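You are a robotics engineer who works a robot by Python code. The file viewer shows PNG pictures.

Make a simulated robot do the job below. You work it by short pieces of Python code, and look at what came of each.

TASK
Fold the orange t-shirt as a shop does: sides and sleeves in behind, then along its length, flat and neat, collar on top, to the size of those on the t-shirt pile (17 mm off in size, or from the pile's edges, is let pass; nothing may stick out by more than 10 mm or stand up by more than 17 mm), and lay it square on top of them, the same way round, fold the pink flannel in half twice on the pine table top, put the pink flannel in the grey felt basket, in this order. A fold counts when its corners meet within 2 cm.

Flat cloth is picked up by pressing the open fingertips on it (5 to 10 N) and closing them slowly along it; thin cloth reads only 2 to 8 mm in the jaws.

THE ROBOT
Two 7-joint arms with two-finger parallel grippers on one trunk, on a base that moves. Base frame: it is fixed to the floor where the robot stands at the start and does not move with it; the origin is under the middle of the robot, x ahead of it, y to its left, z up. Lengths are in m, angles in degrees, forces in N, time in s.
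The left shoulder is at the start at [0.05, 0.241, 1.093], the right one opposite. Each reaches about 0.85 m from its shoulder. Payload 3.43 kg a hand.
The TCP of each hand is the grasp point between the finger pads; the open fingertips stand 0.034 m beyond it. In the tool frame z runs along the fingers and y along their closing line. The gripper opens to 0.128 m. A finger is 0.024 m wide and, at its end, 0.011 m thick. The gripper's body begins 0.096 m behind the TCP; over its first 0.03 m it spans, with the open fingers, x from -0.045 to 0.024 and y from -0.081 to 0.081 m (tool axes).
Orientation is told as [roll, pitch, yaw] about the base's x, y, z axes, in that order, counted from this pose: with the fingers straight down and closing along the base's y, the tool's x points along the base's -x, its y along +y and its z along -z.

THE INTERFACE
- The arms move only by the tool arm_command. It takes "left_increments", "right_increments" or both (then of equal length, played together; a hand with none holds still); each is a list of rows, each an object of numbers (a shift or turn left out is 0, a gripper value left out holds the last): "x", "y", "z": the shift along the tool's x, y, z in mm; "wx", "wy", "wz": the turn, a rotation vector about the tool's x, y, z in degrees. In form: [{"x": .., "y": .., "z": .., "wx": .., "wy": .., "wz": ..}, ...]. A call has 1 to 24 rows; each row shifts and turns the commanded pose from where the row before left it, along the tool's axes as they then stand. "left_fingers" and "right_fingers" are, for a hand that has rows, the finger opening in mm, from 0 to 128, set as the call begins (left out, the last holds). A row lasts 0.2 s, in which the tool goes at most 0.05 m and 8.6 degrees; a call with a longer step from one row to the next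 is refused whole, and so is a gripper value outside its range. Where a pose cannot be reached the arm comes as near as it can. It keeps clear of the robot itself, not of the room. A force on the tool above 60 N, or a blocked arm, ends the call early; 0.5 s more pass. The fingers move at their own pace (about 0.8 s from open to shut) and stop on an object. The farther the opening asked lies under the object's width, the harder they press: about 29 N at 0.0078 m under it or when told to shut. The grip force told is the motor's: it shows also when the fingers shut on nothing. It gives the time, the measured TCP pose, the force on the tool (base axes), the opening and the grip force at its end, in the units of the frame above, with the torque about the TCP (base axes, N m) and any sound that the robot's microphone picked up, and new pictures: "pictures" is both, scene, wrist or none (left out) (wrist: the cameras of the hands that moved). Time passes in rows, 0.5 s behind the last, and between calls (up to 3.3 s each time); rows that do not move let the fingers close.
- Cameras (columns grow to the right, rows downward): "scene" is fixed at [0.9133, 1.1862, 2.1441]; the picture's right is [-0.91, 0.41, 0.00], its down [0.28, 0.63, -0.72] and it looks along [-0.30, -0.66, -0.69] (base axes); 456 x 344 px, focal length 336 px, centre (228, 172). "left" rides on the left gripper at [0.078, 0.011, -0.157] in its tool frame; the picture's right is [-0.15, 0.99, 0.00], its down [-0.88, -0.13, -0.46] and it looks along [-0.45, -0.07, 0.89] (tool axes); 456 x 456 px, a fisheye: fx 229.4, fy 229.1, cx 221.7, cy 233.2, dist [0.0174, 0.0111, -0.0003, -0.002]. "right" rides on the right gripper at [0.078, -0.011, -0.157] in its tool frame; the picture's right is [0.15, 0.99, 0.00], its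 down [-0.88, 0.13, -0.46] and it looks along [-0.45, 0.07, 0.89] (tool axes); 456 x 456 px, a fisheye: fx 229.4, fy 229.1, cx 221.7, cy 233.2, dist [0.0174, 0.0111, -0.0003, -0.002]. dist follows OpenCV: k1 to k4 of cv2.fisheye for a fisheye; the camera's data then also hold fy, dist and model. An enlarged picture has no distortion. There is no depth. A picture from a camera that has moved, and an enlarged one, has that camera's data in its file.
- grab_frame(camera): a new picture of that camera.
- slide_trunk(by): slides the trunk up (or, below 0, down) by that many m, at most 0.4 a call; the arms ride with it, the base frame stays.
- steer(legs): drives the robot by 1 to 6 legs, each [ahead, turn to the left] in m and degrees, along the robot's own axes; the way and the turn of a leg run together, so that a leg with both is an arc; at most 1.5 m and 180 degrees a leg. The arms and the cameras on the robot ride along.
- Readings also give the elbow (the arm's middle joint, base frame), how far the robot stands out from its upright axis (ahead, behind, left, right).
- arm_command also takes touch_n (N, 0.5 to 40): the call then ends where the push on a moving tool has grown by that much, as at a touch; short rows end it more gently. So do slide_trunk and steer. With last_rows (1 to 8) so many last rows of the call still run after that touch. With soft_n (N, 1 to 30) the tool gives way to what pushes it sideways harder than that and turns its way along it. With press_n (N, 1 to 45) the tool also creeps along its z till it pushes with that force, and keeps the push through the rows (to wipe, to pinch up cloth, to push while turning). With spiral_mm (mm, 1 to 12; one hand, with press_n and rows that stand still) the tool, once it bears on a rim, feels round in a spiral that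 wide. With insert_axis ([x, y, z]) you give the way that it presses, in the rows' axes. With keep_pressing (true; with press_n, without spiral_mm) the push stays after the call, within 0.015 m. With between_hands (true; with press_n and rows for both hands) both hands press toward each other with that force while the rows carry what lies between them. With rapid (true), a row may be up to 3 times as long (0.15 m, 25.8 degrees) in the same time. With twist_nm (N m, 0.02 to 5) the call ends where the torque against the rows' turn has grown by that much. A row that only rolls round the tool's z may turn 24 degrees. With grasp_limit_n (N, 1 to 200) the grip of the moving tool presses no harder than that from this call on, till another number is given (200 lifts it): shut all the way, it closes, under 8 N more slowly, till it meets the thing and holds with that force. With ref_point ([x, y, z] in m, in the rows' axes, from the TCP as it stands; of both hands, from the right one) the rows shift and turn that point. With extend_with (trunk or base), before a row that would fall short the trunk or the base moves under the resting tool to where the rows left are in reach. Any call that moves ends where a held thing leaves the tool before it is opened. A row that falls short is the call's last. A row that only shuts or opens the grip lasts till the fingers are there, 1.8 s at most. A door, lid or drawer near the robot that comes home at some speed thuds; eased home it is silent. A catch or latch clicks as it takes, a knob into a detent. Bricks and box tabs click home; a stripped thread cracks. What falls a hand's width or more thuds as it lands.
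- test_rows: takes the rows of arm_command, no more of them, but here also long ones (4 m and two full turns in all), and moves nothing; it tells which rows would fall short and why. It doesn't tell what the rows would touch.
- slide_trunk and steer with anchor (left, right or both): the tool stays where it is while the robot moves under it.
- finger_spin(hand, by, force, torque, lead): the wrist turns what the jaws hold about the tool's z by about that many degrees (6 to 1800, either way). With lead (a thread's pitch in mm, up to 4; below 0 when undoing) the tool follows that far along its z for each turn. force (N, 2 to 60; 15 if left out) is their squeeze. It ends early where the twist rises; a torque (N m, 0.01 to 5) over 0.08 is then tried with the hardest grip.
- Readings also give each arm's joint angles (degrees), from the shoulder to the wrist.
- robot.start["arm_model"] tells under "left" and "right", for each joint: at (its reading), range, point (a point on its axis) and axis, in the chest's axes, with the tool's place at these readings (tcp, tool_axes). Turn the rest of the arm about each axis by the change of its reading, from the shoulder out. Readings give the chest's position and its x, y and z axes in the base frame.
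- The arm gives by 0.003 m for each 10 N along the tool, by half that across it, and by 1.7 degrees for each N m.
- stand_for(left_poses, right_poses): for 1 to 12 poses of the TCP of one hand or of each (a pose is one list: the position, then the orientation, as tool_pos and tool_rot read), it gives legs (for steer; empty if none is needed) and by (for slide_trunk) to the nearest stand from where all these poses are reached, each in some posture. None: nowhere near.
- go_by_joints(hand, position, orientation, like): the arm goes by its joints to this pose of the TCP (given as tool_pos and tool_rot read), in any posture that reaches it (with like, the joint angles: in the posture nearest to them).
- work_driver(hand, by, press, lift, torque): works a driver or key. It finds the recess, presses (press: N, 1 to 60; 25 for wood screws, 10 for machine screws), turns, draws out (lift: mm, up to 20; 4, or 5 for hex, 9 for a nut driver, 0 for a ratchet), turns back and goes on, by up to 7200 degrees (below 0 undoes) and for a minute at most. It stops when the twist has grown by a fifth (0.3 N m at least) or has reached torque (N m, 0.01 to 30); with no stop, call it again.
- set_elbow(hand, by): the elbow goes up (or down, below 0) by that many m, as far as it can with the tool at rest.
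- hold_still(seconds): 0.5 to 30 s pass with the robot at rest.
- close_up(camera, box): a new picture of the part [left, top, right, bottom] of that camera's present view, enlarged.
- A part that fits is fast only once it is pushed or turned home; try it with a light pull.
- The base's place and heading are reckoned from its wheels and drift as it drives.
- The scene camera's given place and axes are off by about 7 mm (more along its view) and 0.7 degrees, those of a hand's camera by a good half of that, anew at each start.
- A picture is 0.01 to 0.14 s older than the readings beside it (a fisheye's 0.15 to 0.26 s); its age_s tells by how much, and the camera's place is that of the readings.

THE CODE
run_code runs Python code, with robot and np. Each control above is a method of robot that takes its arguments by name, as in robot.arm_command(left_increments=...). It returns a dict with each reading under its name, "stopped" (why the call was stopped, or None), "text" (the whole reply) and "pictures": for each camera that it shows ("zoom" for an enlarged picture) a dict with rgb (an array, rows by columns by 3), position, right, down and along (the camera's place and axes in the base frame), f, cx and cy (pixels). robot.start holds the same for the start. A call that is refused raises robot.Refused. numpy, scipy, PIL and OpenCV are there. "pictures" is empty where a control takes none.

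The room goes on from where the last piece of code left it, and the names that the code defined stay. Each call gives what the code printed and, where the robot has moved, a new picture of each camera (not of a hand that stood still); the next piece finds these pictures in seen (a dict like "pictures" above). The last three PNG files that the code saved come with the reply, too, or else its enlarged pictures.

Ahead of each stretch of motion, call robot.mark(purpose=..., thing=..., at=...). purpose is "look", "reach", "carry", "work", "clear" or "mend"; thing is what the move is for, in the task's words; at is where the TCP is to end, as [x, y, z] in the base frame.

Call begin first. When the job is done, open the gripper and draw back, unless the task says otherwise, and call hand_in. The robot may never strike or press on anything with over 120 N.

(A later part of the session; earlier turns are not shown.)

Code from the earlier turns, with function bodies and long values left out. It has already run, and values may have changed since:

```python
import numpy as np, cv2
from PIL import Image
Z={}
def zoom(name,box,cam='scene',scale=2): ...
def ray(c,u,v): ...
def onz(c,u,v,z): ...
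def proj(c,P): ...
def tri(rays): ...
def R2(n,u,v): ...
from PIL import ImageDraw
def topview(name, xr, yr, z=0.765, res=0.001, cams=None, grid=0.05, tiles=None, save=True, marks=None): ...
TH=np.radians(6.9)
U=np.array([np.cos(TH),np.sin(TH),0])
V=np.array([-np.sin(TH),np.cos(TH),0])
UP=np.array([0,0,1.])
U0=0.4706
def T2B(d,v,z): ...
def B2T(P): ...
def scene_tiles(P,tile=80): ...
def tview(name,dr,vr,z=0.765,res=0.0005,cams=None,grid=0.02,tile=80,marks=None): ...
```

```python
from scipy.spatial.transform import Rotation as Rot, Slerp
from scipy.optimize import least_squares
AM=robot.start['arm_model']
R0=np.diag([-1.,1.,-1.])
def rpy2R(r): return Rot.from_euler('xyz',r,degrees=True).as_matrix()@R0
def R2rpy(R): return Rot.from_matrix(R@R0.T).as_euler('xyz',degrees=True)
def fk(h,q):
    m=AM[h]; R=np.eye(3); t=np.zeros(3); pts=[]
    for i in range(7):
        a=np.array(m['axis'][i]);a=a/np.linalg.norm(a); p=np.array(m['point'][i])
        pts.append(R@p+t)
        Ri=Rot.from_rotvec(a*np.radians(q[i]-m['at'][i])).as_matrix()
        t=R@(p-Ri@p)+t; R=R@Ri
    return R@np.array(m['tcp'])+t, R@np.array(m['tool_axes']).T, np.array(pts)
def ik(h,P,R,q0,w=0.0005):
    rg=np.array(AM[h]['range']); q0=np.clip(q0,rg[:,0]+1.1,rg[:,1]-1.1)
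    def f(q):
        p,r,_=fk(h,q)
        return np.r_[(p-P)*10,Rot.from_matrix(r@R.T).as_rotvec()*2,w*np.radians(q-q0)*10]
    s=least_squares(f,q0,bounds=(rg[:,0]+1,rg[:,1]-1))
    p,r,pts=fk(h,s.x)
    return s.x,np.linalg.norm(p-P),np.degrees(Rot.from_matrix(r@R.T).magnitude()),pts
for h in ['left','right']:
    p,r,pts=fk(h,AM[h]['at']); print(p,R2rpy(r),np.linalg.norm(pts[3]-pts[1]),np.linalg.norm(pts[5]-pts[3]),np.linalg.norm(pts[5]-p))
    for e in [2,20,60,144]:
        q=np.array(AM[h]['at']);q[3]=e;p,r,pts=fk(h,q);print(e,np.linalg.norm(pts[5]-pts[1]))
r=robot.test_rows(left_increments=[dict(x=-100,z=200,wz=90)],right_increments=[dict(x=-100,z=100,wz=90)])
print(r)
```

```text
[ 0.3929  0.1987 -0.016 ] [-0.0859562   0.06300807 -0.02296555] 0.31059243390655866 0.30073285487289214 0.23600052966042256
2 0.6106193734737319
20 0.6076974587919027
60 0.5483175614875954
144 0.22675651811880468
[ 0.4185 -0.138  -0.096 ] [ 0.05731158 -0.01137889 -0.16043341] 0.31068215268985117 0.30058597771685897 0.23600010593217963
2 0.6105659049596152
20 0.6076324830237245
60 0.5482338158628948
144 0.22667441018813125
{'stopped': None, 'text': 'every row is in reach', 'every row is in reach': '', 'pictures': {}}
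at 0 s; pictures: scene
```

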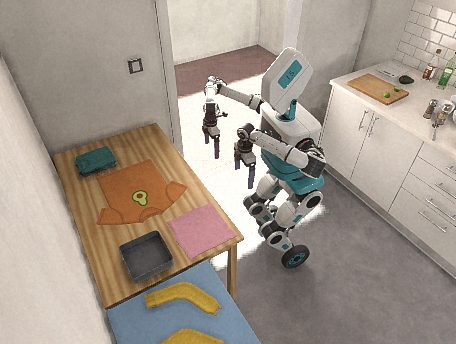

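```python
def Rt(yaw,lean=0,side=0):
    # orientation in table frame; lean>0: fingers point away from robot (+d); side>0: fingers point to +v
    return Rot.from_euler('x',side,degrees=True).as_matrix()@Rot.from_euler('y',-lean,degrees=True).as_matrix()@Rot.from_euler('z',yaw,degrees=True).as_matrix()@R0
RTB=Rot.from_euler('z',TH).as_matrix()
def tip2tcp(tip,R): return np.array(tip)-R[:,2]*0.034
def to_chest(stand,P,R):
    d,v,hd,zc=stand; Rz=Rot.from_euler('z',hd,degrees=True).as_matrix()
    return Rz.T@(np.array(P)-np.array([d,v,zc])),Rz.T@R
def from_chest(stand,p):
    d,v,hd,zc=stand; Rz=Rot.from_euler('z',hd,degrees=True).as_matrix()
    return Rz@p+np.array([d,v,zc])
def chk(stand,h,poses,q):
    for tip,yaw,lean in poses:
        R=Rt(yaw,lean); p,r=to_chest(stand,tip2tcp(tip,R),R)
        q,e,ea,pts=ik(h,p,r,q)
        print(h,np.round(tip,3),yaw,lean,'err %.4f %.1f'%(e,ea),np.round(q),'elb',np.round(from_chest(stand,pts[3]),2))
    return q
for zc in [1.093,1.16]:
    st=(-0.21,-0.315,0,zc); print(st)
    qL=np.array(AM['left']['at']); qR=np.array(AM['right']['at']); qR[6]=140
    seq=[(0.257,0.765,0),(0.34,0.97,10),(0.13,0.78,25),(0.31,0.765,0),(0.13,0.97,0),(0.31,0.78,-25)]
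    chk(st,'left',[((d,-0.115,z),-90,l) for d,z,l in seq],qL)
    chk(st,'right',[((d,-0.515,z),90,l) for d,z,l in seq],qR)
print(tri([R2('Llegs',692,250),R2('rob2',520,505)]))
```

```text
(-0.21, -0.315, 0, 1.093)
left [ 0.257 -0.115  0.765] -90 0 err 0.0000 0.0 [ 103.   39. -119.  100.   97.  -69.  -33.] elb [0.09 0.11 1.14]
left [ 0.34  -0.115  0.97 ] -90 10 err 0.0000 0.0 [ 120.   35. -109.   85.  107.  -85.  -44.] elb [0.07 0.09 1.22]
left [ 0.13  -0.115  0.78 ] -90 25 err 0.0205 5.7 [  88.   55. -106.  143.   56.  -83.    3.] elb [0.03 0.17 1.08]
left [ 0.31  -0.115  0.765] -90 0 err 0.0000 0.0 [ 85.  37. -93.  85.  86. -84. -41.] elb [0.1  0.1  1.07]
left [ 0.13  -0.115  0.97 ] -90 0 err 0.0000 0.0 [ 108.   52.  -80.  123.  113. -104.  -16.] elb [0.03 0.16 1.16]
left [ 0.31  -0.115  0.78 ] -90 -25 err 0.0000 0.0 [  85.   15.  -94.   38.  102. -105.  -66.] elb [ 0.14 -0.01  1.06]
right [ 0.257 -0.515  0.765] 90 0 err 0.0000 0.0 [  93.   42. -105.  100.  -90.   77.  147.] elb [ 0.08 -0.75  1.1 ]
right [ 0.34  -0.515  0.97 ] 90 10 err 0.0000 0.0 [111.  37. -95.  85. -81.  92. 138.] elb [ 0.08 -0.73  1.18]
right [ 0.13  -0.515  0.78 ] 90 25 err 0.0206 5.7 [  55.   54.  -71.  143. -130.   98.  171.] elb [ 0.   -0.8   0.99]
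right [ 0.31  -0.515  0.765] 90 0 err 0.0000 0.0 [  66.   34.  -64.   85. -111.   99.  135.] elb [ 0.09 -0.71  0.99]
right [ 0.13  -0.515  0.97 ] 90 0 err 0.0000 0.0 [ 93.  49. -62. 123. -71. 114. 169.] elb [ 0.06 -0.78  1.11]
right [ 0.31  -0.515  0.78 ] 90 -25 err 0.0000 0.0 [ 81.  15. -82.  38. -90. 109. 115.] elb [ 0.14 -0.62  1.05]
(-0.21, -0.315, 0, 1.16)
left [ 0.257 -0.115  0.765] -90 0 err 0.0000 0.0 [  97.   36. -123.   96.   93.  -61.  -32.] elb [0.1  0.1  1.18]
left [ 0.34  -0.115  0.97 ] -90 10 err 0.0000 0.0 [ 115.   36. -113.   90.  103.  -77.  -41.] elb [0.08 0.09 1.26]
left [ 0.13  -0.115  0.78 ] -90 25 err 0.0044 0.8 [  80.   55. -119.  143.   31.  -78.   11.] elb [0.03 0.17 1.12]
left [ 0.31  -0.115  0.765] -90 0 err 0.0000 0.0 [ 78.  35. -94.  82.  81. -78. -42.] elb [0.1  0.09 1.1 ]
left [ 0.13  -0.115  0.97 ] -90 0 err 0.0000 0.0 [ 99.  54. -83. 128. 103. -98. -15.] elb [0.03 0.17 1.19]
left [ 0.31  -0.115  0.78 ] -90 -25 err 0.0000 0.0 [  78.   10.  -93.   29.   97. -101.  -71.] elb [ 0.14 -0.04  1.09]
right [ 0.257 -0.515  0.765] 90 0 err 0.0000 0.0 [  86.   40. -108.   96.  -95.   70.  147.] elb [ 0.09 -0.74  1.14]
right [ 0.34  -0.515  0.97 ] 90 10 err 0.0000 0.0 [105.  39. -98.  90. -86.  85. 141.] elb [ 0.09 -0.73  1.22]
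right [ 0.13  -0.515  0.78 ] 90 25 err 0.0045 0.8 [  40.   58.  -76.  143. -153.   89.  171.] elb [-0.04 -0.81  1.02]
right [ 0.31  -0.515  0.765] 90 0 err 0.0000 0.0 [  58.   32.  -62.   82. -118.   94.  132.] elb [ 0.08 -0.7   1.02]
right [ 0.13  -0.515  0.97 ] 90 0 err 0.0000 0.0 [ 75.  49. -56. 128. -83. 114. 168.] elb [ 0.05 -0.78  1.12]
right [ 0.31  -0.515  0.78 ] 90 -25 err 0.0000 0.0 [  73.   10.  -75.   29. -100.  105.  109.] elb [ 0.14 -0.59  1.08]
(array([-5.35767526e-04,  1.44547509e-01,  7.06391528e-01]), [np.float64(0.009252356338606656), np.float64(0.00925235633860681)])
at 0 s; pictures: none, as the robot has not moved
```

```python
from scipy.optimize import fsolve
S=dict(robot.start)
def upd(r):
    global S
    for k,v in r.items():
        if k not in('pictures','text','stopped'): S[k]=v
    return r
def stand_now():
    x,y,h=S['robot x, y, heading']; t=B2T(np.array([x,y,0.])); return (t[0],t[1],h-np.degrees(TH),S['chest position'][2])
def sim_legs(st,legs):
    d,v,h=st[:3]; out=[]
    for a,t in legs:
        for i in range(50):
            hm=np.radians(h+t/100); d+=a/50*np.cos(hm); v+=a/50*np.sin(hm); h+=t/50; out.append((d,v,h))
    return np.array(out)
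st=stand_now(); print(st)
def mk(x): return [[0.08,x[0]],[x[1],0],[0.10,-st[2]-x[0]]]
x=fsolve(lambda x: sim_legs(st,mk(x))[-1,:2]-np.array([-0.22,-0.28]),[-50,0.2]); legs=[[round(float(a),3),round(float(b),1)] for a,b in mk(x)]
print(legs)
tr=sim_legs(st,legs)
print('hip max d',max(d+0.04*np.cos(np.radians(h))-0.2*np.sin(np.radians(h)) for d,v,h in tr))
print('right hand min v',min(v+0.46*np.sin(np.radians(h))-0.22*np.cos(np.radians(h)) for d,v,h in tr),'elbow',min(v+0.33*np.sin(np.radians(h))-0.47*np.cos(np.radians(h)) for d,v,h in tr))
robot.mark(purpose='reach',thing='orange t-shirt',at=list(T2B(0.257,-0.32,0.9)))
r=upd(robot.steer(legs=legs)); print(r['text']); print(stand_now())
```

```text
(np.float64(-0.46728785971998243), np.float64(-9.862436557550177e-05), np.float64(-7.0), 1.0934)
[[0.08, -54.5], [0.214, 0.0], [0.1, 61.5]]
hip max d -0.10666289518897265
right hand min v -0.7435261025018123 elbow -0.8397723137743938
clock: 6.8
left_tool_pos: [0.6447, 0.0038, 1.0769]
left_tool_rot: [-0.1, 0.1, 7.2]
left_contact_force: [0.1, -0.5, 1.6]
left_torque: [0.02, 0.03, 0.06]
left_gripper_width: 0.128
left_grip_force: 0.0
left_joint angles: [136.2, 43.3, -107.5, 103.4, 125.3, -97.6, 57.4]
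left_elbow: [0.443, 0.221, 1.261]
right_tool_pos: [0.7127, -0.3272, 0.9975]
right_tool_rot: [0.0, 0.0, 7.0]
right_contact_force: [-0.3, -0.5, -0.6]
right_torque: [0.09, -0.1, 0.04]
right_gripper_width: 0.128
right_grip_force: 0.0
right_joint angles: [112.1, 36.1, -91.6, 103.9, -69.8, 96.7, -111.2]
right_elbow: [0.622, -0.611, 1.192]
trunk travel left (down, up): [-0.265, 0.136]
robot x, y, heading: [0.2819, -0.2462, 7.3]
stands out: [0.46, 0.28, 0.51, 0.47]
chest position: [0.28, -0.2429, 1.0934]
chest axes: [[0.9921, 0.1252, 0.0], [-0.1252, 0.9921, 0.0001], [0.0001, -0.0001, 1.0]]
(np.float64(-0.22031939503117942), np.float64(-0.2782834324505165), np.float64(0.39999999999999947), 1.0934)
at 7 s; pictures: scene, right, left
```

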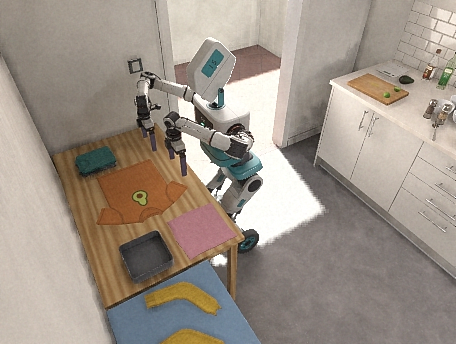

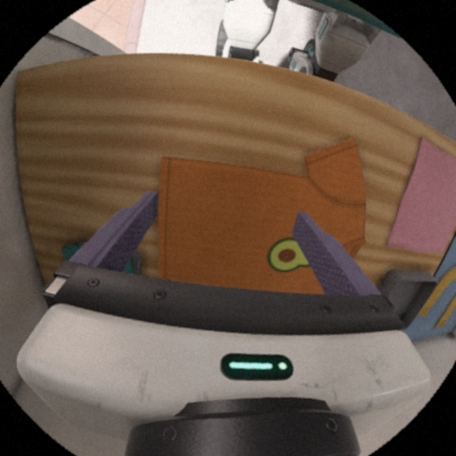

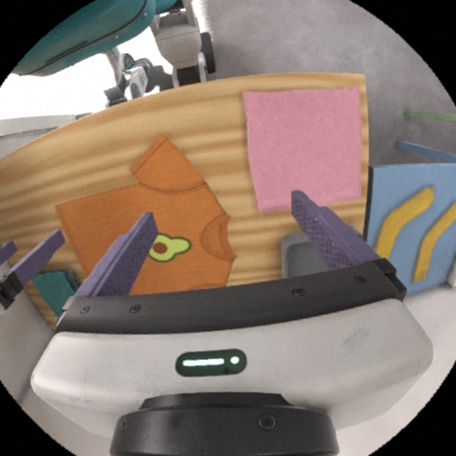

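```python
def wz(cam,box): return robot.close_up(camera=cam,box=box)['pictures']['zoom']
cR=wz('right',[140,110,380,350]); cL=wz('left',[40,110,270,340])
Z['cR']=cR;Z['cL']=cL
tview('wR',(0.05,0.55),(-0.58,-0.02),z=0.765,res=0.0006,cams=[cR]);
tview('wL',(0.05,0.55),(-0.58,-0.02),z=0.765,res=0.0006,cams=[cL]);
```

```text
at 7 s; pictures: wR.png, wL.png
```

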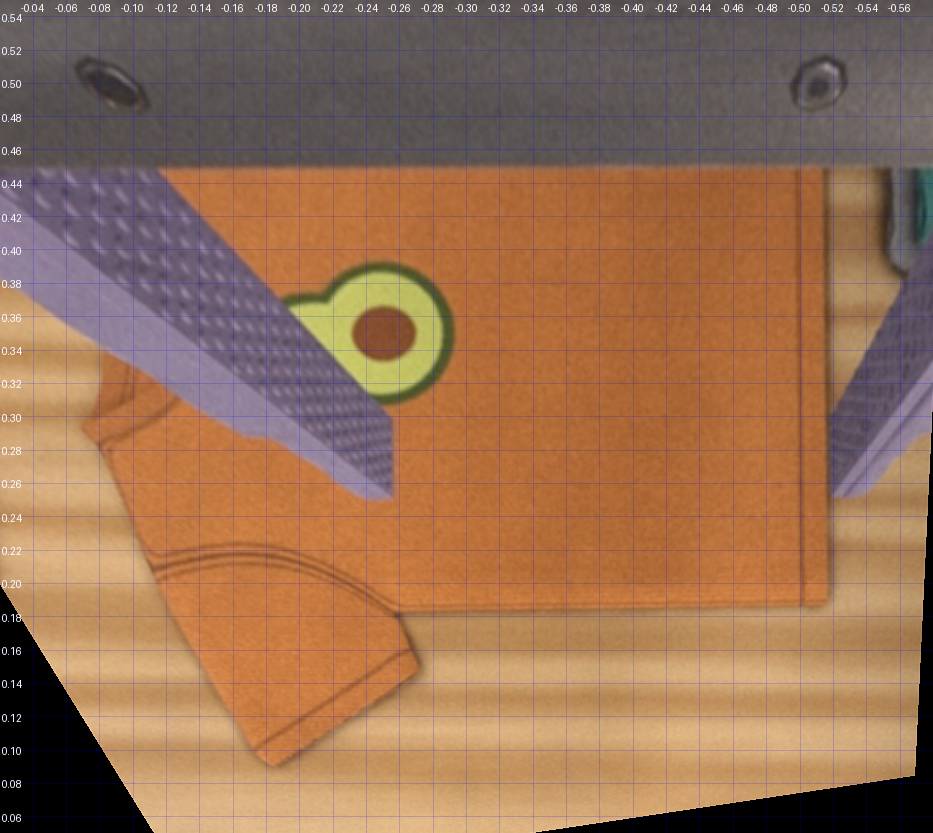

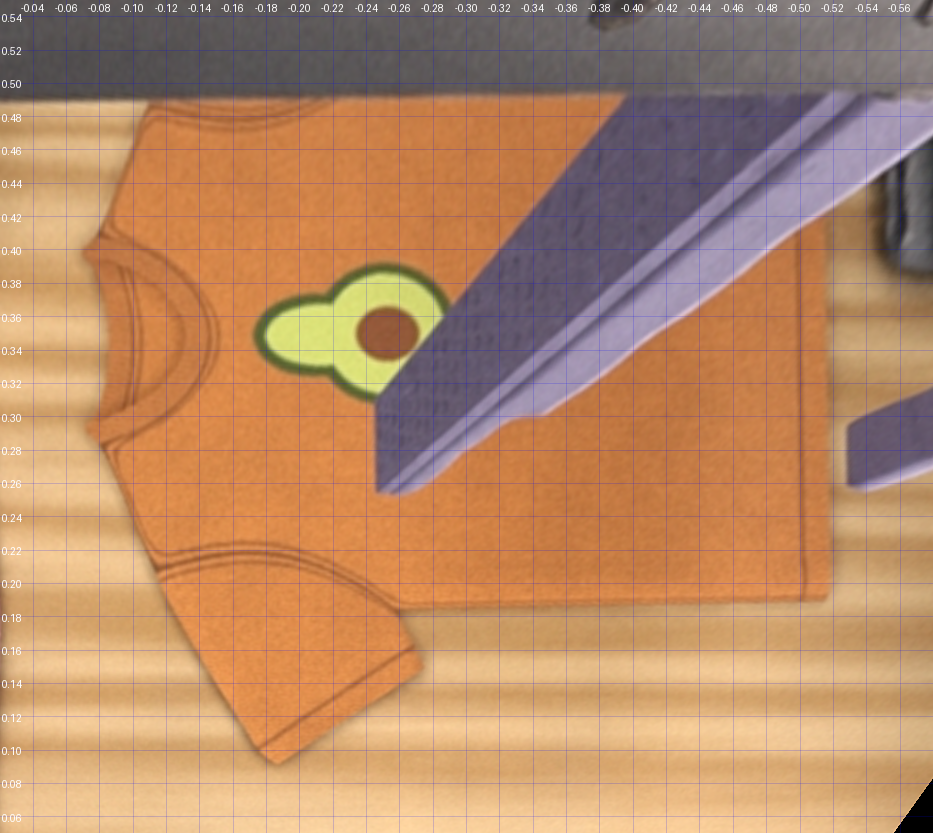

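```python
def cur(h):
    P=B2T(np.array(S[h+'_tool_pos'])); R=RTB.T@rpy2R(S[h+'_tool_rot']); return P+R[:,2]*0.034,R
def basepose(tip,R):
    p=tip2tcp(tip,R); return [float(x) for x in T2B(*p)],[float(x) for x in R2rpy(RTB@R)]
def rows_from(poses,start):
    tip,R=start; p=tip2tcp(tip,R); rows=[]
    for t2,Rn in poses:
        p2=tip2tcp(t2,Rn); s=R.T@(p2-p)*1000; w=np.degrees(Rot.from_matrix(R.T@Rn).as_rotvec())
        rows.append(dict(x=float(s[0]),y=float(s[1]),z=float(s[2]),wx=float(w[0]),wy=float(w[1]),wz=float(w[2]))); p,R=p2,Rn
    return rows
def seg(a,b,n,ease=False):
    sl=Slerp([0,1],Rot.from_matrix([a[1],b[1]])); out=[]
    for i in range(1,n+1):
        s=i/n
        if ease: s=0.5*s+0.5*(0.5-0.5*np.cos(np.pi*s))
        out.append((np.array(a[0])*(1-s)+np.array(b[0])*s,sl(s).as_matrix()))
    return out
def path(h,wps,ease=False):
    a=cur(h); out=[]
    for tip,R,n in wps:
        b=(np.array(tip,float),R); out+=seg(a,b,n,ease); a=b
    return out
def show():
    for h in['left','right']:
        t,R=cur(h); print(h,'tip',np.round(t,4),'rpy',np.round(R2rpy(R),1),'w',S[h+'_gripper_width'],'gf',S[h+'_grip_force'],'F',S[h+'_contact_force'],'q',S[h+'_joint angles'],'elb',np.round(B2T(np.array(S[h+'_elbow'])),3))
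    print('stand',np.round(stand_now(),3),'clock',S['clock'])
def move(L=None,R=None,test=False,**kw):
    a={}
    if L is not None: a['left_increments']=rows_from(L,cur('left'))
    if R is not None: a['right_increments']=rows_from(R,cur('right'))
    if test:
        r=robot.test_rows(**a); print(r['text']); return r
    r=upd(robot.arm_command(**a,**kw))
    if r['stopped']: print('STOPPED',r['stopped'])
    extra=[l for l in r['text'].split('\n') if not any(l.startswith(k) for k in('clock','left_','right_','trunk tr','robot x','stands out','chest'))]
    if extra: print(extra)
    show(); return r
st=stand_now()
Rg=Rt(90); p,r=to_chest(st,tip2tcp((0.264,-0.503,0.86),Rg),Rg)
qg,e,ea,pts=ik('right',p,r,np.array([112,36,-110,100,100,-77,-33.])); print(np.round(qg),e,from_chest(st,pts[3]))
q0=np.array(S['right_joint angles'])
for s in np.linspace(0,1,11):
    p,r,pts=fk('right',q0+(qg-q0)*s); print(round(s,1),np.round(from_chest(st,p),3),np.round(r[:,2],2),np.round(from_chest(st,pts[5]),2))
show()
```

```text
[ 111.   44. -112.   97.  104.  -81.  -40.] 1.7873844568636916e-07 [ 0.0575238  -0.71761686  1.17045058]
0.0 [ 0.199 -0.413  0.997] [-0.  0. -1.] [ 0.2  -0.41  1.23]
0.1 [ 0.166 -0.331  1.009] [-0.17  0.38 -0.91] [ 0.21 -0.42  1.22]
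0.2 [ 0.157 -0.263  1.056] [-0.24  0.7  -0.67] [ 0.22 -0.43  1.21]
0.3 [ 0.185 -0.219  1.117] [-0.16  0.92 -0.37] [ 0.22 -0.44  1.2 ]
0.4 [ 0.249 -0.21   1.167] [ 0.08  0.99 -0.11] [ 0.23 -0.44  1.19]
0.5 [ 0.33  -0.236  1.181] [ 0.4   0.92 -0.01] [ 0.24 -0.45  1.18]
0.6 [ 0.402 -0.288  1.151] [ 0.68  0.73 -0.09] [ 0.24 -0.46  1.17]
0.7 [ 0.438 -0.355  1.083] [ 0.8   0.49 -0.34] [ 0.25 -0.47  1.16]
0.8 [ 0.424 -0.419  0.999] [ 0.72  0.26 -0.65] [ 0.25 -0.48  1.15]
0.9 [ 0.36  -0.47   0.928] [ 0.42  0.09 -0.9 ] [ 0.26 -0.49  1.14]
1.0 [ 0.264 -0.503  0.894] [ 0. -0. -1.] [ 0.26 -0.5   1.13]
left tip [ 0.1698 -0.0737  1.0429] rpy [-0.1  0.1  0.3] w 0.128 gf 0.0 F [0.1, -0.5, 1.6] q [136.2, 43.3, -107.5, 103.4, 125.3, -97.6, 57.4] elb [-0.004  0.166  1.261]
right tip [ 0.1976 -0.4105  0.9635] rpy [0.  0.  0.1] w 0.128 gf 0.0 F [-0.3, -0.5, -0.6] q [112.1, 36.1, -91.6, 103.9, -69.8, 96.7, -111.2] elb [ 0.073 -0.681  1.192]
stand [-0.22  -0.278  0.4    1.093] clock 6.8
at 7 s; pictures: none, as the robot has not moved
```

```python
pos,ori=basepose(np.array([0.264,-0.503,0.88]),Rt(90))
robot.mark(purpose='reach',thing='orange t-shirt',at=basepose(np.array([0.264,-0.503,0.765]),Rt(90))[0])
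try:
    r=upd(robot.go_by_joints(hand='right',position=pos,orientation=ori,like=[float(x) for x in qg])); print(r['stopped'],r['text'][:200]); show()
except robot.Refused as e: print('refused',e)
```

```text
None clock: 11.7
left_tool_pos: [0.6446, 0.004, 1.0769]
left_tool_rot: [-0.1, 0.1, 7.2]
left_contact_force: [0.0, 0.1, 0.6]
left_torque: [0.12, 0.08, 0.05]
left_gripper_width: 0.128
left_grip_force: 0.1
le
left tip [ 0.1698 -0.0735  1.0429] rpy [-0.1  0.1  0.3] w 0.128 gf 0.1 F [0.0, 0.1, 0.6] q [136.1, 43.3, -107.5, 103.5, 125.3, -97.6, 57.4] elb [-0.004  0.166  1.262]
right tip [ 0.2638 -0.5028  0.8797] rpy [-0.2 -0.1 89.9] w 0.128 gf 0.1 F [-0.1, 0.2, 1.2] q [114.4, 43.3, -113.5, 96.2, 106.7, -82.0, -41.4] elb [ 0.05  -0.714  1.185]
stand [-0.22  -0.278  0.4    1.094] clock 11.7
at 12 s; pictures: scene, right
```

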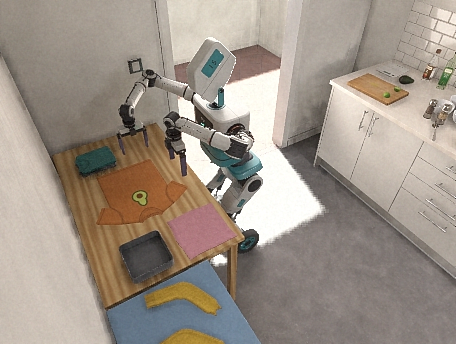

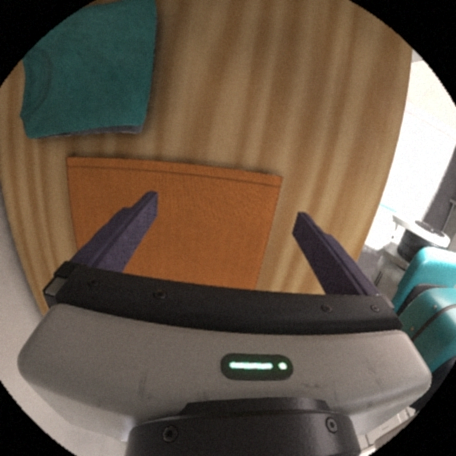

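```python
cP=wz('right',[10,0,180,160]); Z['cP']=cP
cH=wz('right',[55,100,300,300]); Z['cH']=cH
Image.fromarray(cP['rgb']).resize((912,912),Image.LANCZOS).save('cP.png')
tview('wP',(0.32,0.66),(-0.82,-0.50),z=0.797,res=0.0004,cams=[cP]);
tview('wH',(0.14,0.56),(-0.60,-0.38),z=0.765,res=0.0005,cams=[cH]);
```

```text
at 12 s; pictures: cP.png, wP.png, wH.png
```

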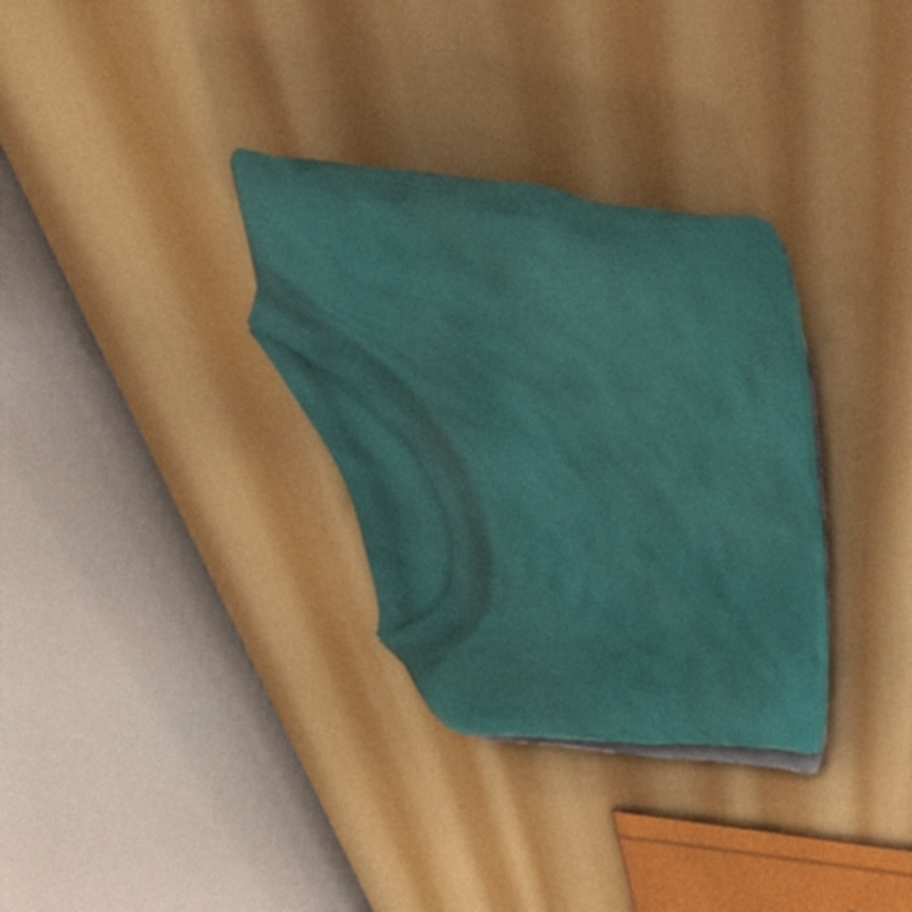

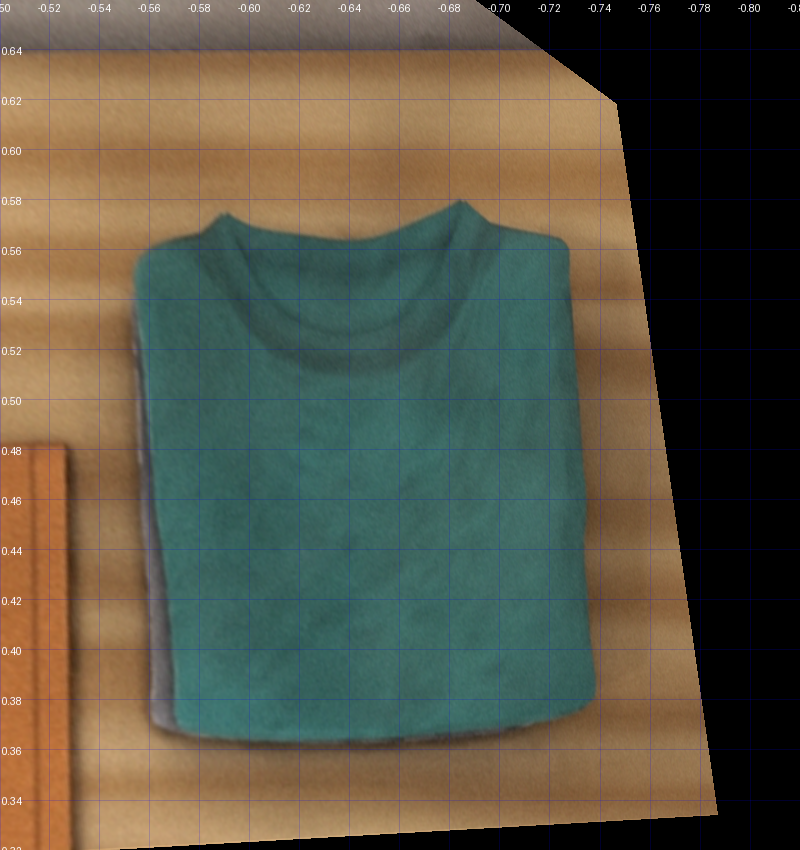

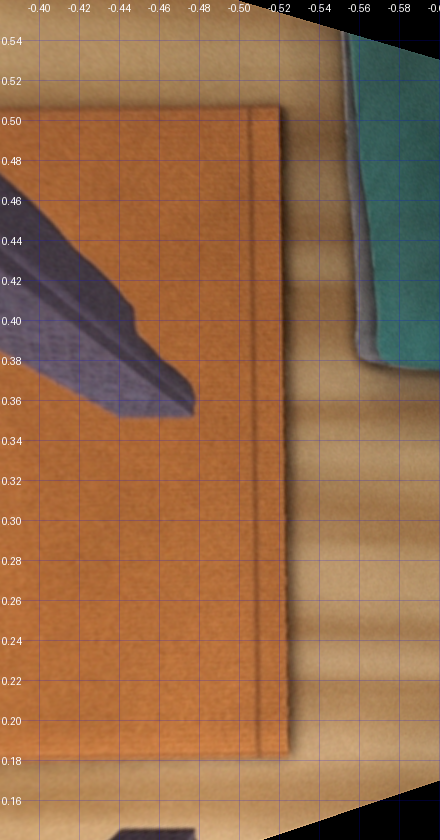

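```python
L=path('left',[((0.259,-0.113,0.80),Rt(-90),14)],ease=True)
Rr=path('right',[((0.263,-0.507,0.80),Rt(90),14)],ease=True)
rw=rows_from(L,cur('left')); print(max(np.linalg.norm([r['wx'],r['wy'],r['wz']]) for r in rw))
move(L,Rr,test=True)
robot.mark(purpose='reach',thing='orange t-shirt',at=basepose(np.array([0.259,-0.113,0.765]),Rt(-90))[0])
r=move(L,Rr,left_fingers=44,right_fingers=44)
```

```text
8.248425985045072
every row is in reach
["left joints allow a turn about the tool's z of: [140.0, -210.0]", "right joints allow a turn about the tool's z of: [220.0, -130.0]"]
left tip [ 0.2595 -0.1132  0.7996] rpy [ -0.1   0.1 -90.3] w 0.0436 gf 0.1 F [0.6, -0.2, 1.1] q [101.9, 33.5, -110.6, 95.1, 98.9, -75.5, -31.9] elb [0.09  0.124 1.142]
right tip [ 0.2629 -0.507   0.7998] rpy [ 0.3 -0.2 90. ] w 0.0436 gf 0.1 F [-0.1, -0.9, 0.3] q [105.5, 43.6, -115.8, 96.7, 100.0, -74.1, -40.5] elb [ 0.061 -0.715  1.149]
stand [-0.22  -0.278  0.4    1.094] clock 14.9
at 15 s; pictures: scene, right, left
```

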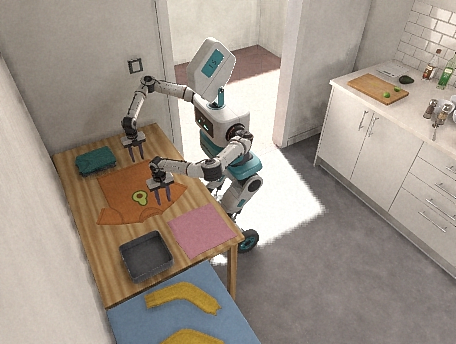

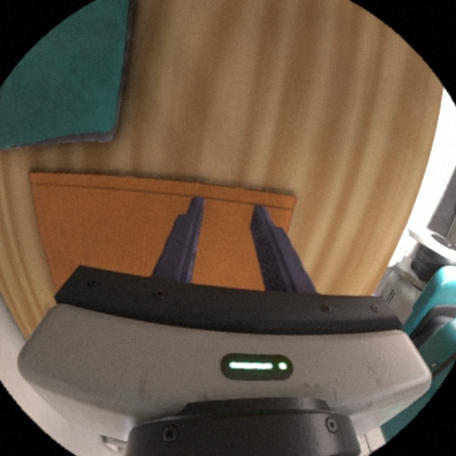

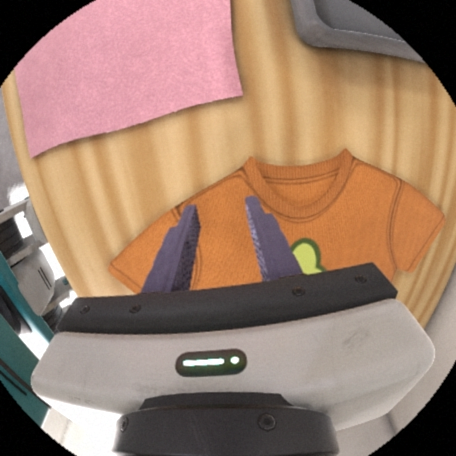

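```python
def foot(h,w=None):
    t,R=cur(h); w=w or S[h+'_gripper_width']; out=[]
    for s in(-1,1):
        out.append([(t+R[:,0]*a+R[:,1]*s*(w/2+b))[:2] for a,b in[(-.012,0),(.012,0),(.012,.011),(-.012,.011),(-.012,0)]])
    return out
cR2=wz('right',[150,130,320,300]); cL2=wz('left',[100,120,370,320]); Z['cR2']=cR2; Z['cL2']=cL2
tview('wR',(0.15,0.37),(-0.60,-0.40),z=0.765,res=0.0003,cams=[cR2],marks=foot('right'),grid=0.01);
tview('wL',(0.07,0.45),(-0.30,-0.02),z=0.765,res=0.0004,cams=[cL2],marks=foot('left'),grid=0.02);
ims=[]
for h in['left','right']:
    c=wz(h,[170,170,290,290]); Z['f'+h]=c; t,R=cur(h); w=S[h+'_gripper_width']
    im=Image.fromarray(c['rgb']).resize((912,912),Image.LANCZOS); d=ImageDraw.Draw(im)
    for s in(-1,1):
        for a in(-.012,.012):
            for b in(0,.011):
                u,v=proj(c,T2B(*(t+R[:,0]*a+R[:,1]*s*(w/2+b))))[0]*2; d.ellipse([u-2,v-2,u+2,v+2],fill=(255,0,0))
    ims.append(np.array(im)[150:650])
Image.fromarray(np.vstack(ims)).save('fing.png')
```

```text
at 15 s; pictures: wR.png, wL.png, fing.png
```

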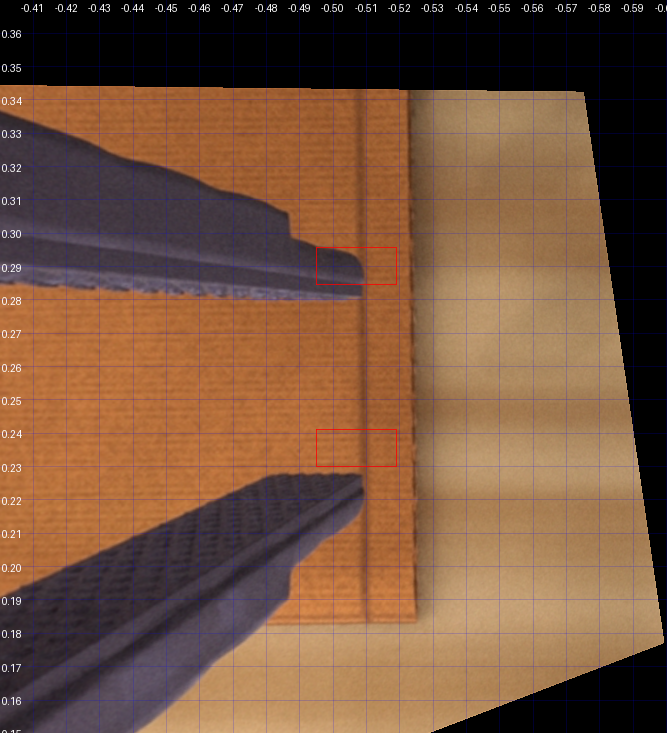

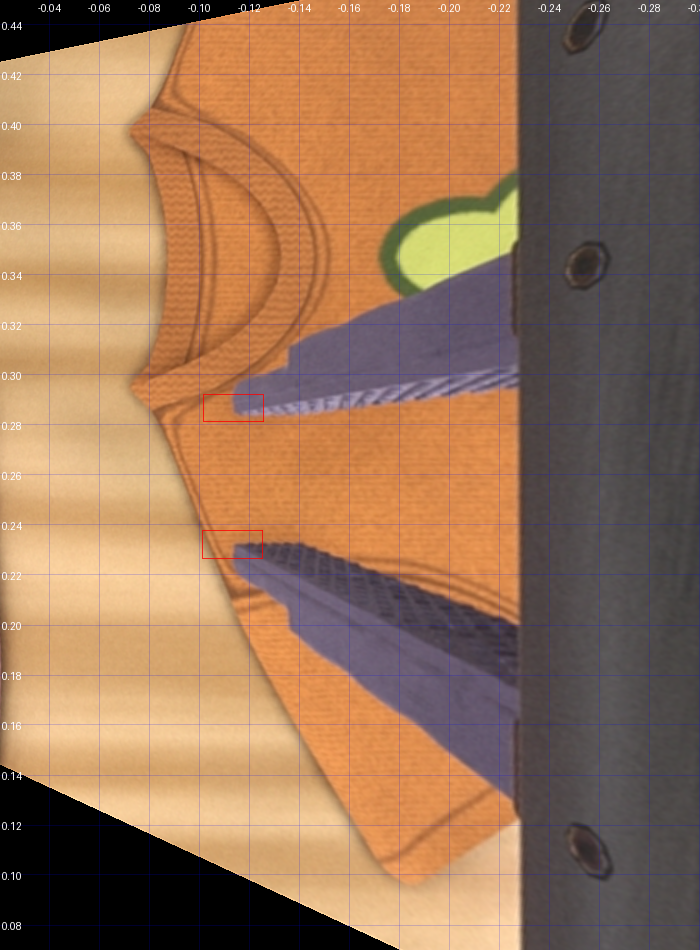

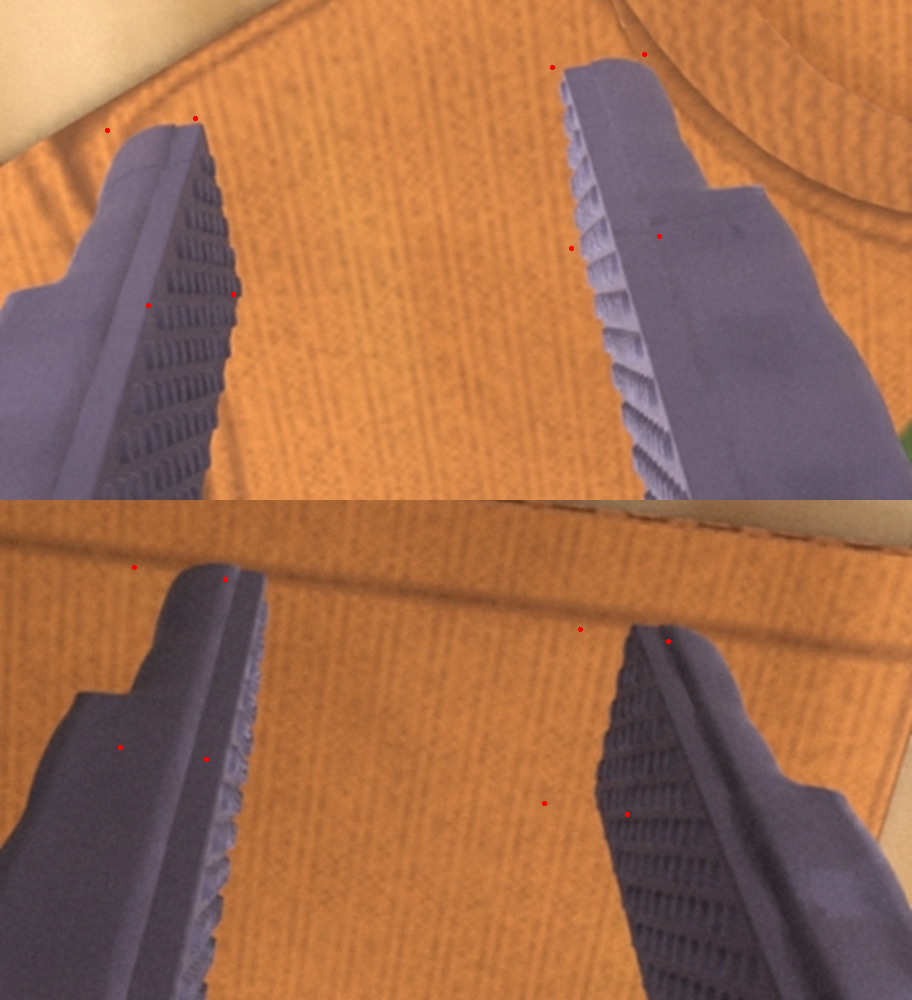

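```python
CAMOFF={'left':np.array([0.0005,-0.0012,0]),'right':np.array([0,-0.0057,0])}
def wz(cam,box):
    c=dict(robot.close_up(camera=cam,box=box)['pictures']['zoom'])
    if cam in CAMOFF: c['position']=np.array(c['position'])+rpy2R(S[cam+'_tool_rot'])@CAMOFF[cam]
    return c
L=path('left',[((0.260,-0.113,0.773),Rt(-90),3)])
Rr=path('right',[((0.264,-0.509,0.773),Rt(90),3)])
r=move(L,Rr)
z0=[dict(x=0)]*5
r=upd(robot.arm_command(left_increments=z0,right_increments=z0,press_n=7)); print(r['text']); show()
```

```text
["left joints allow a turn about the tool's z of: [140.0, -210.0]", "right joints allow a turn about the tool's z of: [220.0, -130.0]"]
left tip [ 0.2597 -0.1129  0.7736] rpy [ -0.1   0.  -89.7] w 0.0436 gf 0.0 F [0.4, -0.2, 1.8] q [99.1, 33.2, -111.5, 94.6, 96.6, -73.2, -31.1] elb [0.093 0.122 1.129]
right tip [ 0.2637 -0.509   0.7736] rpy [ 0.   0.5 90. ] w 0.0436 gf 0.0 F [-0.6, -0.5, 0.8] q [103.9, 42.5, -118.4, 96.2, 98.3, -70.7, -40.0] elb [ 0.066 -0.711  1.142]
stand [-0.22  -0.278  0.4    1.093] clock 16.0
clock: 17.3
left_tool_pos: [0.7386, -0.0242, 0.8003]
left_tool_rot: [-0.1, 0.1, -82.8]
left_contact_force: [1.2, 0.2, 2.6]
left_mean force: [0.34, -0.04, 1.8]
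left_torque: [-0.06, 0.32, 0.06]
left_gripper_width: 0.0436
left_grip_force: 0.1
left_joint angles: [98.3, 33.1, -111.7, 94.4, 95.9, -72.5, -30.9]
left_elbow: [0.546, 0.189, 1.125]
right_tool_pos: [0.7901, -0.4177, 0.7991]
right_tool_rot: [0.0, 0.5, 96.9]
right_contact_force: [-1.2, -0.3, -0.4]
right_mean force: [-0.26, -0.58, 0.89]
right_torque: [0.0, -0.2, -0.01]
right_gripper_width: 0.0436
right_grip_force: 0.0
right_joint angles: [102.9, 42.5, -118.6, 96.0, 97.5, -69.9, -39.9]
right_elbow: [0.619, -0.641, 1.137]
left joints allow a turn about the tool's z of: [140.0, -200.0]
right joints allow a turn about the tool's z of: [220.0, -130.0]
trunk travel left (down, up): [-0.265, 0.136]
robot x, y, heading: [0.2819, -0.2462, 7.3]
stands out: [0.55, 0.28, 0.46, 0.51]
chest position: [0.2801, -0.2429, 1.0932]
chest axes: [[0.9921, 0.1255, -0.0001], [-0.1255, 0.9921, 0.0], [0.0001, 0.0, 1.0]]
left tip [ 0.2597 -0.1127  0.7663] rpy [ -0.1   0.1 -89.7] w 0.0436 gf 0.1 F [1.2, 0.2, 2.6] q [98.3, 33.1, -111.7, 94.4, 95.9, -72.5, -30.9] elb [0.094 0.122 1.125]
right tip [ 0.2636 -0.5099  0.7651] rpy [ 0.   0.5 90. ] w 0.0436 gf 0.0 F [-1.2, -0.3, -0.4] q [102.9, 42.5, -118.6, 96.0, 97.5, -69.9, -39.9] elb [ 0.067 -0.711  1.137]
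stand [-0.22  -0.278  0.4    1.093] clock 17.3
at 17 s; pictures: scene, right, left
```

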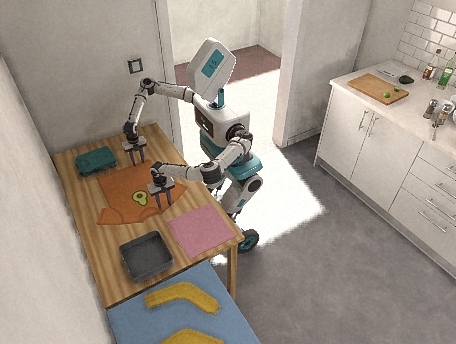

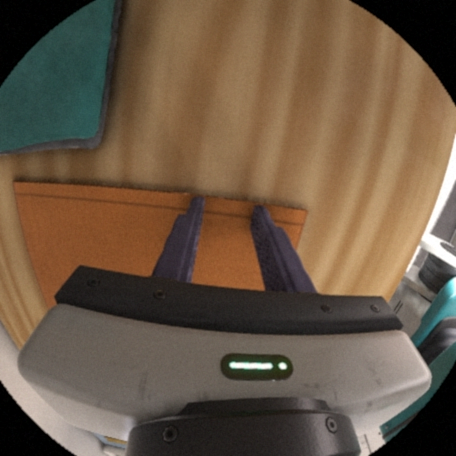

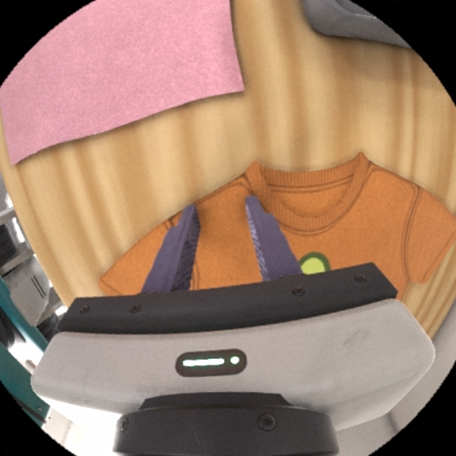

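```python
z0=[dict(x=0)]*8
r=upd(robot.arm_command(left_increments=z0,right_increments=z0,press_n=7)); print(r['stopped'],r.get('left_mean force'),r.get('right_mean force')); show()
def pair(name,box=[150,130,320,300],scale=1.5):
    ims=[]
    for h in['left','right']:
        b=box[h] if isinstance(box,dict) else box
        c=wz(h,b); Z[name+h]=c; ims.append(np.array(Image.fromarray(c['rgb']).resize((int(456*scale),)*2,Image.LANCZOS)))
    Image.fromarray(np.hstack(ims)).save(name+'.png')
pair('p1',[165,150,295,280])
```

```text
None [0.92, 0.27, 4.21] [-1.85, -1.52, 6.21]
left tip [ 0.2594 -0.1127  0.7623] rpy [  0.1   0.  -89.7] w 0.0436 gf 0.1 F [1.0, 0.6, 6.5] q [97.8, 33.1, -111.8, 94.3, 95.4, -72.1, -30.8] elb [0.094 0.122 1.122]
right tip [ 0.2639 -0.5097  0.7625] rpy [-0.1  0.6 90. ] w 0.0436 gf 0.1 F [-1.9, -1.9, 7.5] q [102.4, 42.3, -118.5, 95.7, 97.2, -69.7, -39.9] elb [ 0.068 -0.71   1.136]
stand [-0.22  -0.278  0.4    1.093] clock 19.1
at 19 s; pictures: scene, left, p1.png
```

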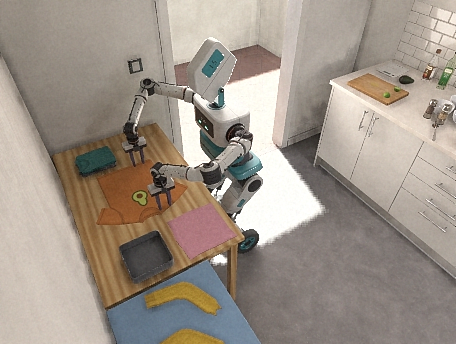

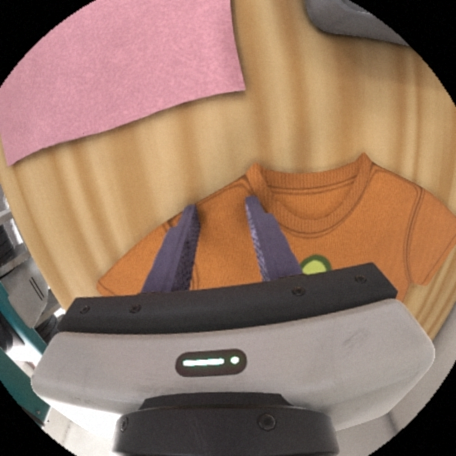

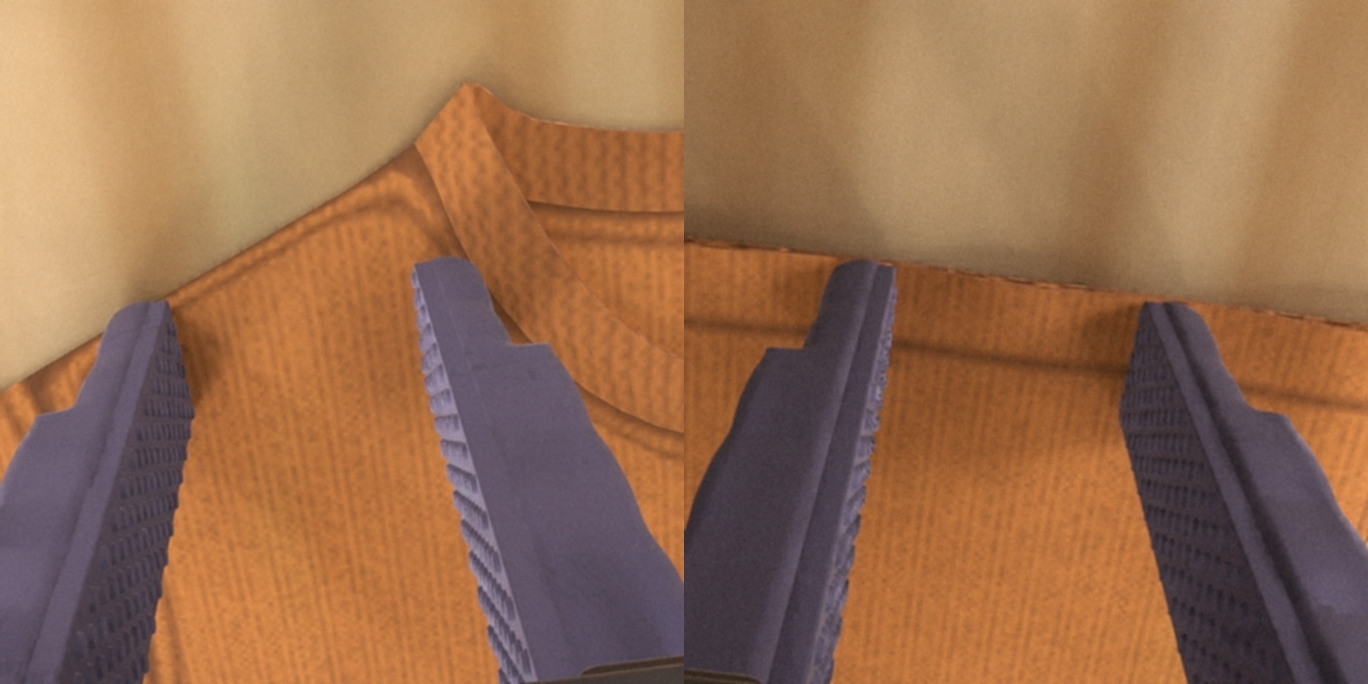

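```python
robot.mark(purpose='work',thing='orange t-shirt',at=S['left_tool_pos'])
z0=[dict(x=0)]*10
r=upd(robot.arm_command(left_increments=z0,right_increments=z0,press_n=7,left_fingers=0,right_fingers=0,grasp_limit_n=7.5)); print(r['stopped'],r.get('left_mean force'),r.get('right_mean force')); show()
pair('p2',[165,150,295,280])
zoom('sc',[85,135,200,232])
```

```text
None [-0.19, -0.08, 6.95] [-0.99, -0.68, 7.05]
left tip [ 0.2596 -0.1137  0.7622] rpy [  0.2   0.  -89.4] w 0.0043 gf 9.3 F [-0.7, 0.2, 7.9] q [97.5, 32.9, -111.5, 94.2, 95.1, -72.2, -30.4] elb [0.095 0.121 1.121]
right tip [ 0.2637 -0.5092  0.7627] rpy [-0.4  0.3 90. ] w 0.0045 gf 6.9 F [-0.7, -0.7, 5.9] q [102.2, 42.7, -118.1, 96.1, 96.8, -69.6, -39.7] elb [ 0.067 -0.712  1.135]
stand [-0.22  -0.278  0.4    1.093] clock 24.1
sc 1193.4 531.2 131.2 (344, 456, 3)
at 24 s; pictures: scene, right, left, p2.png, sc.png
```

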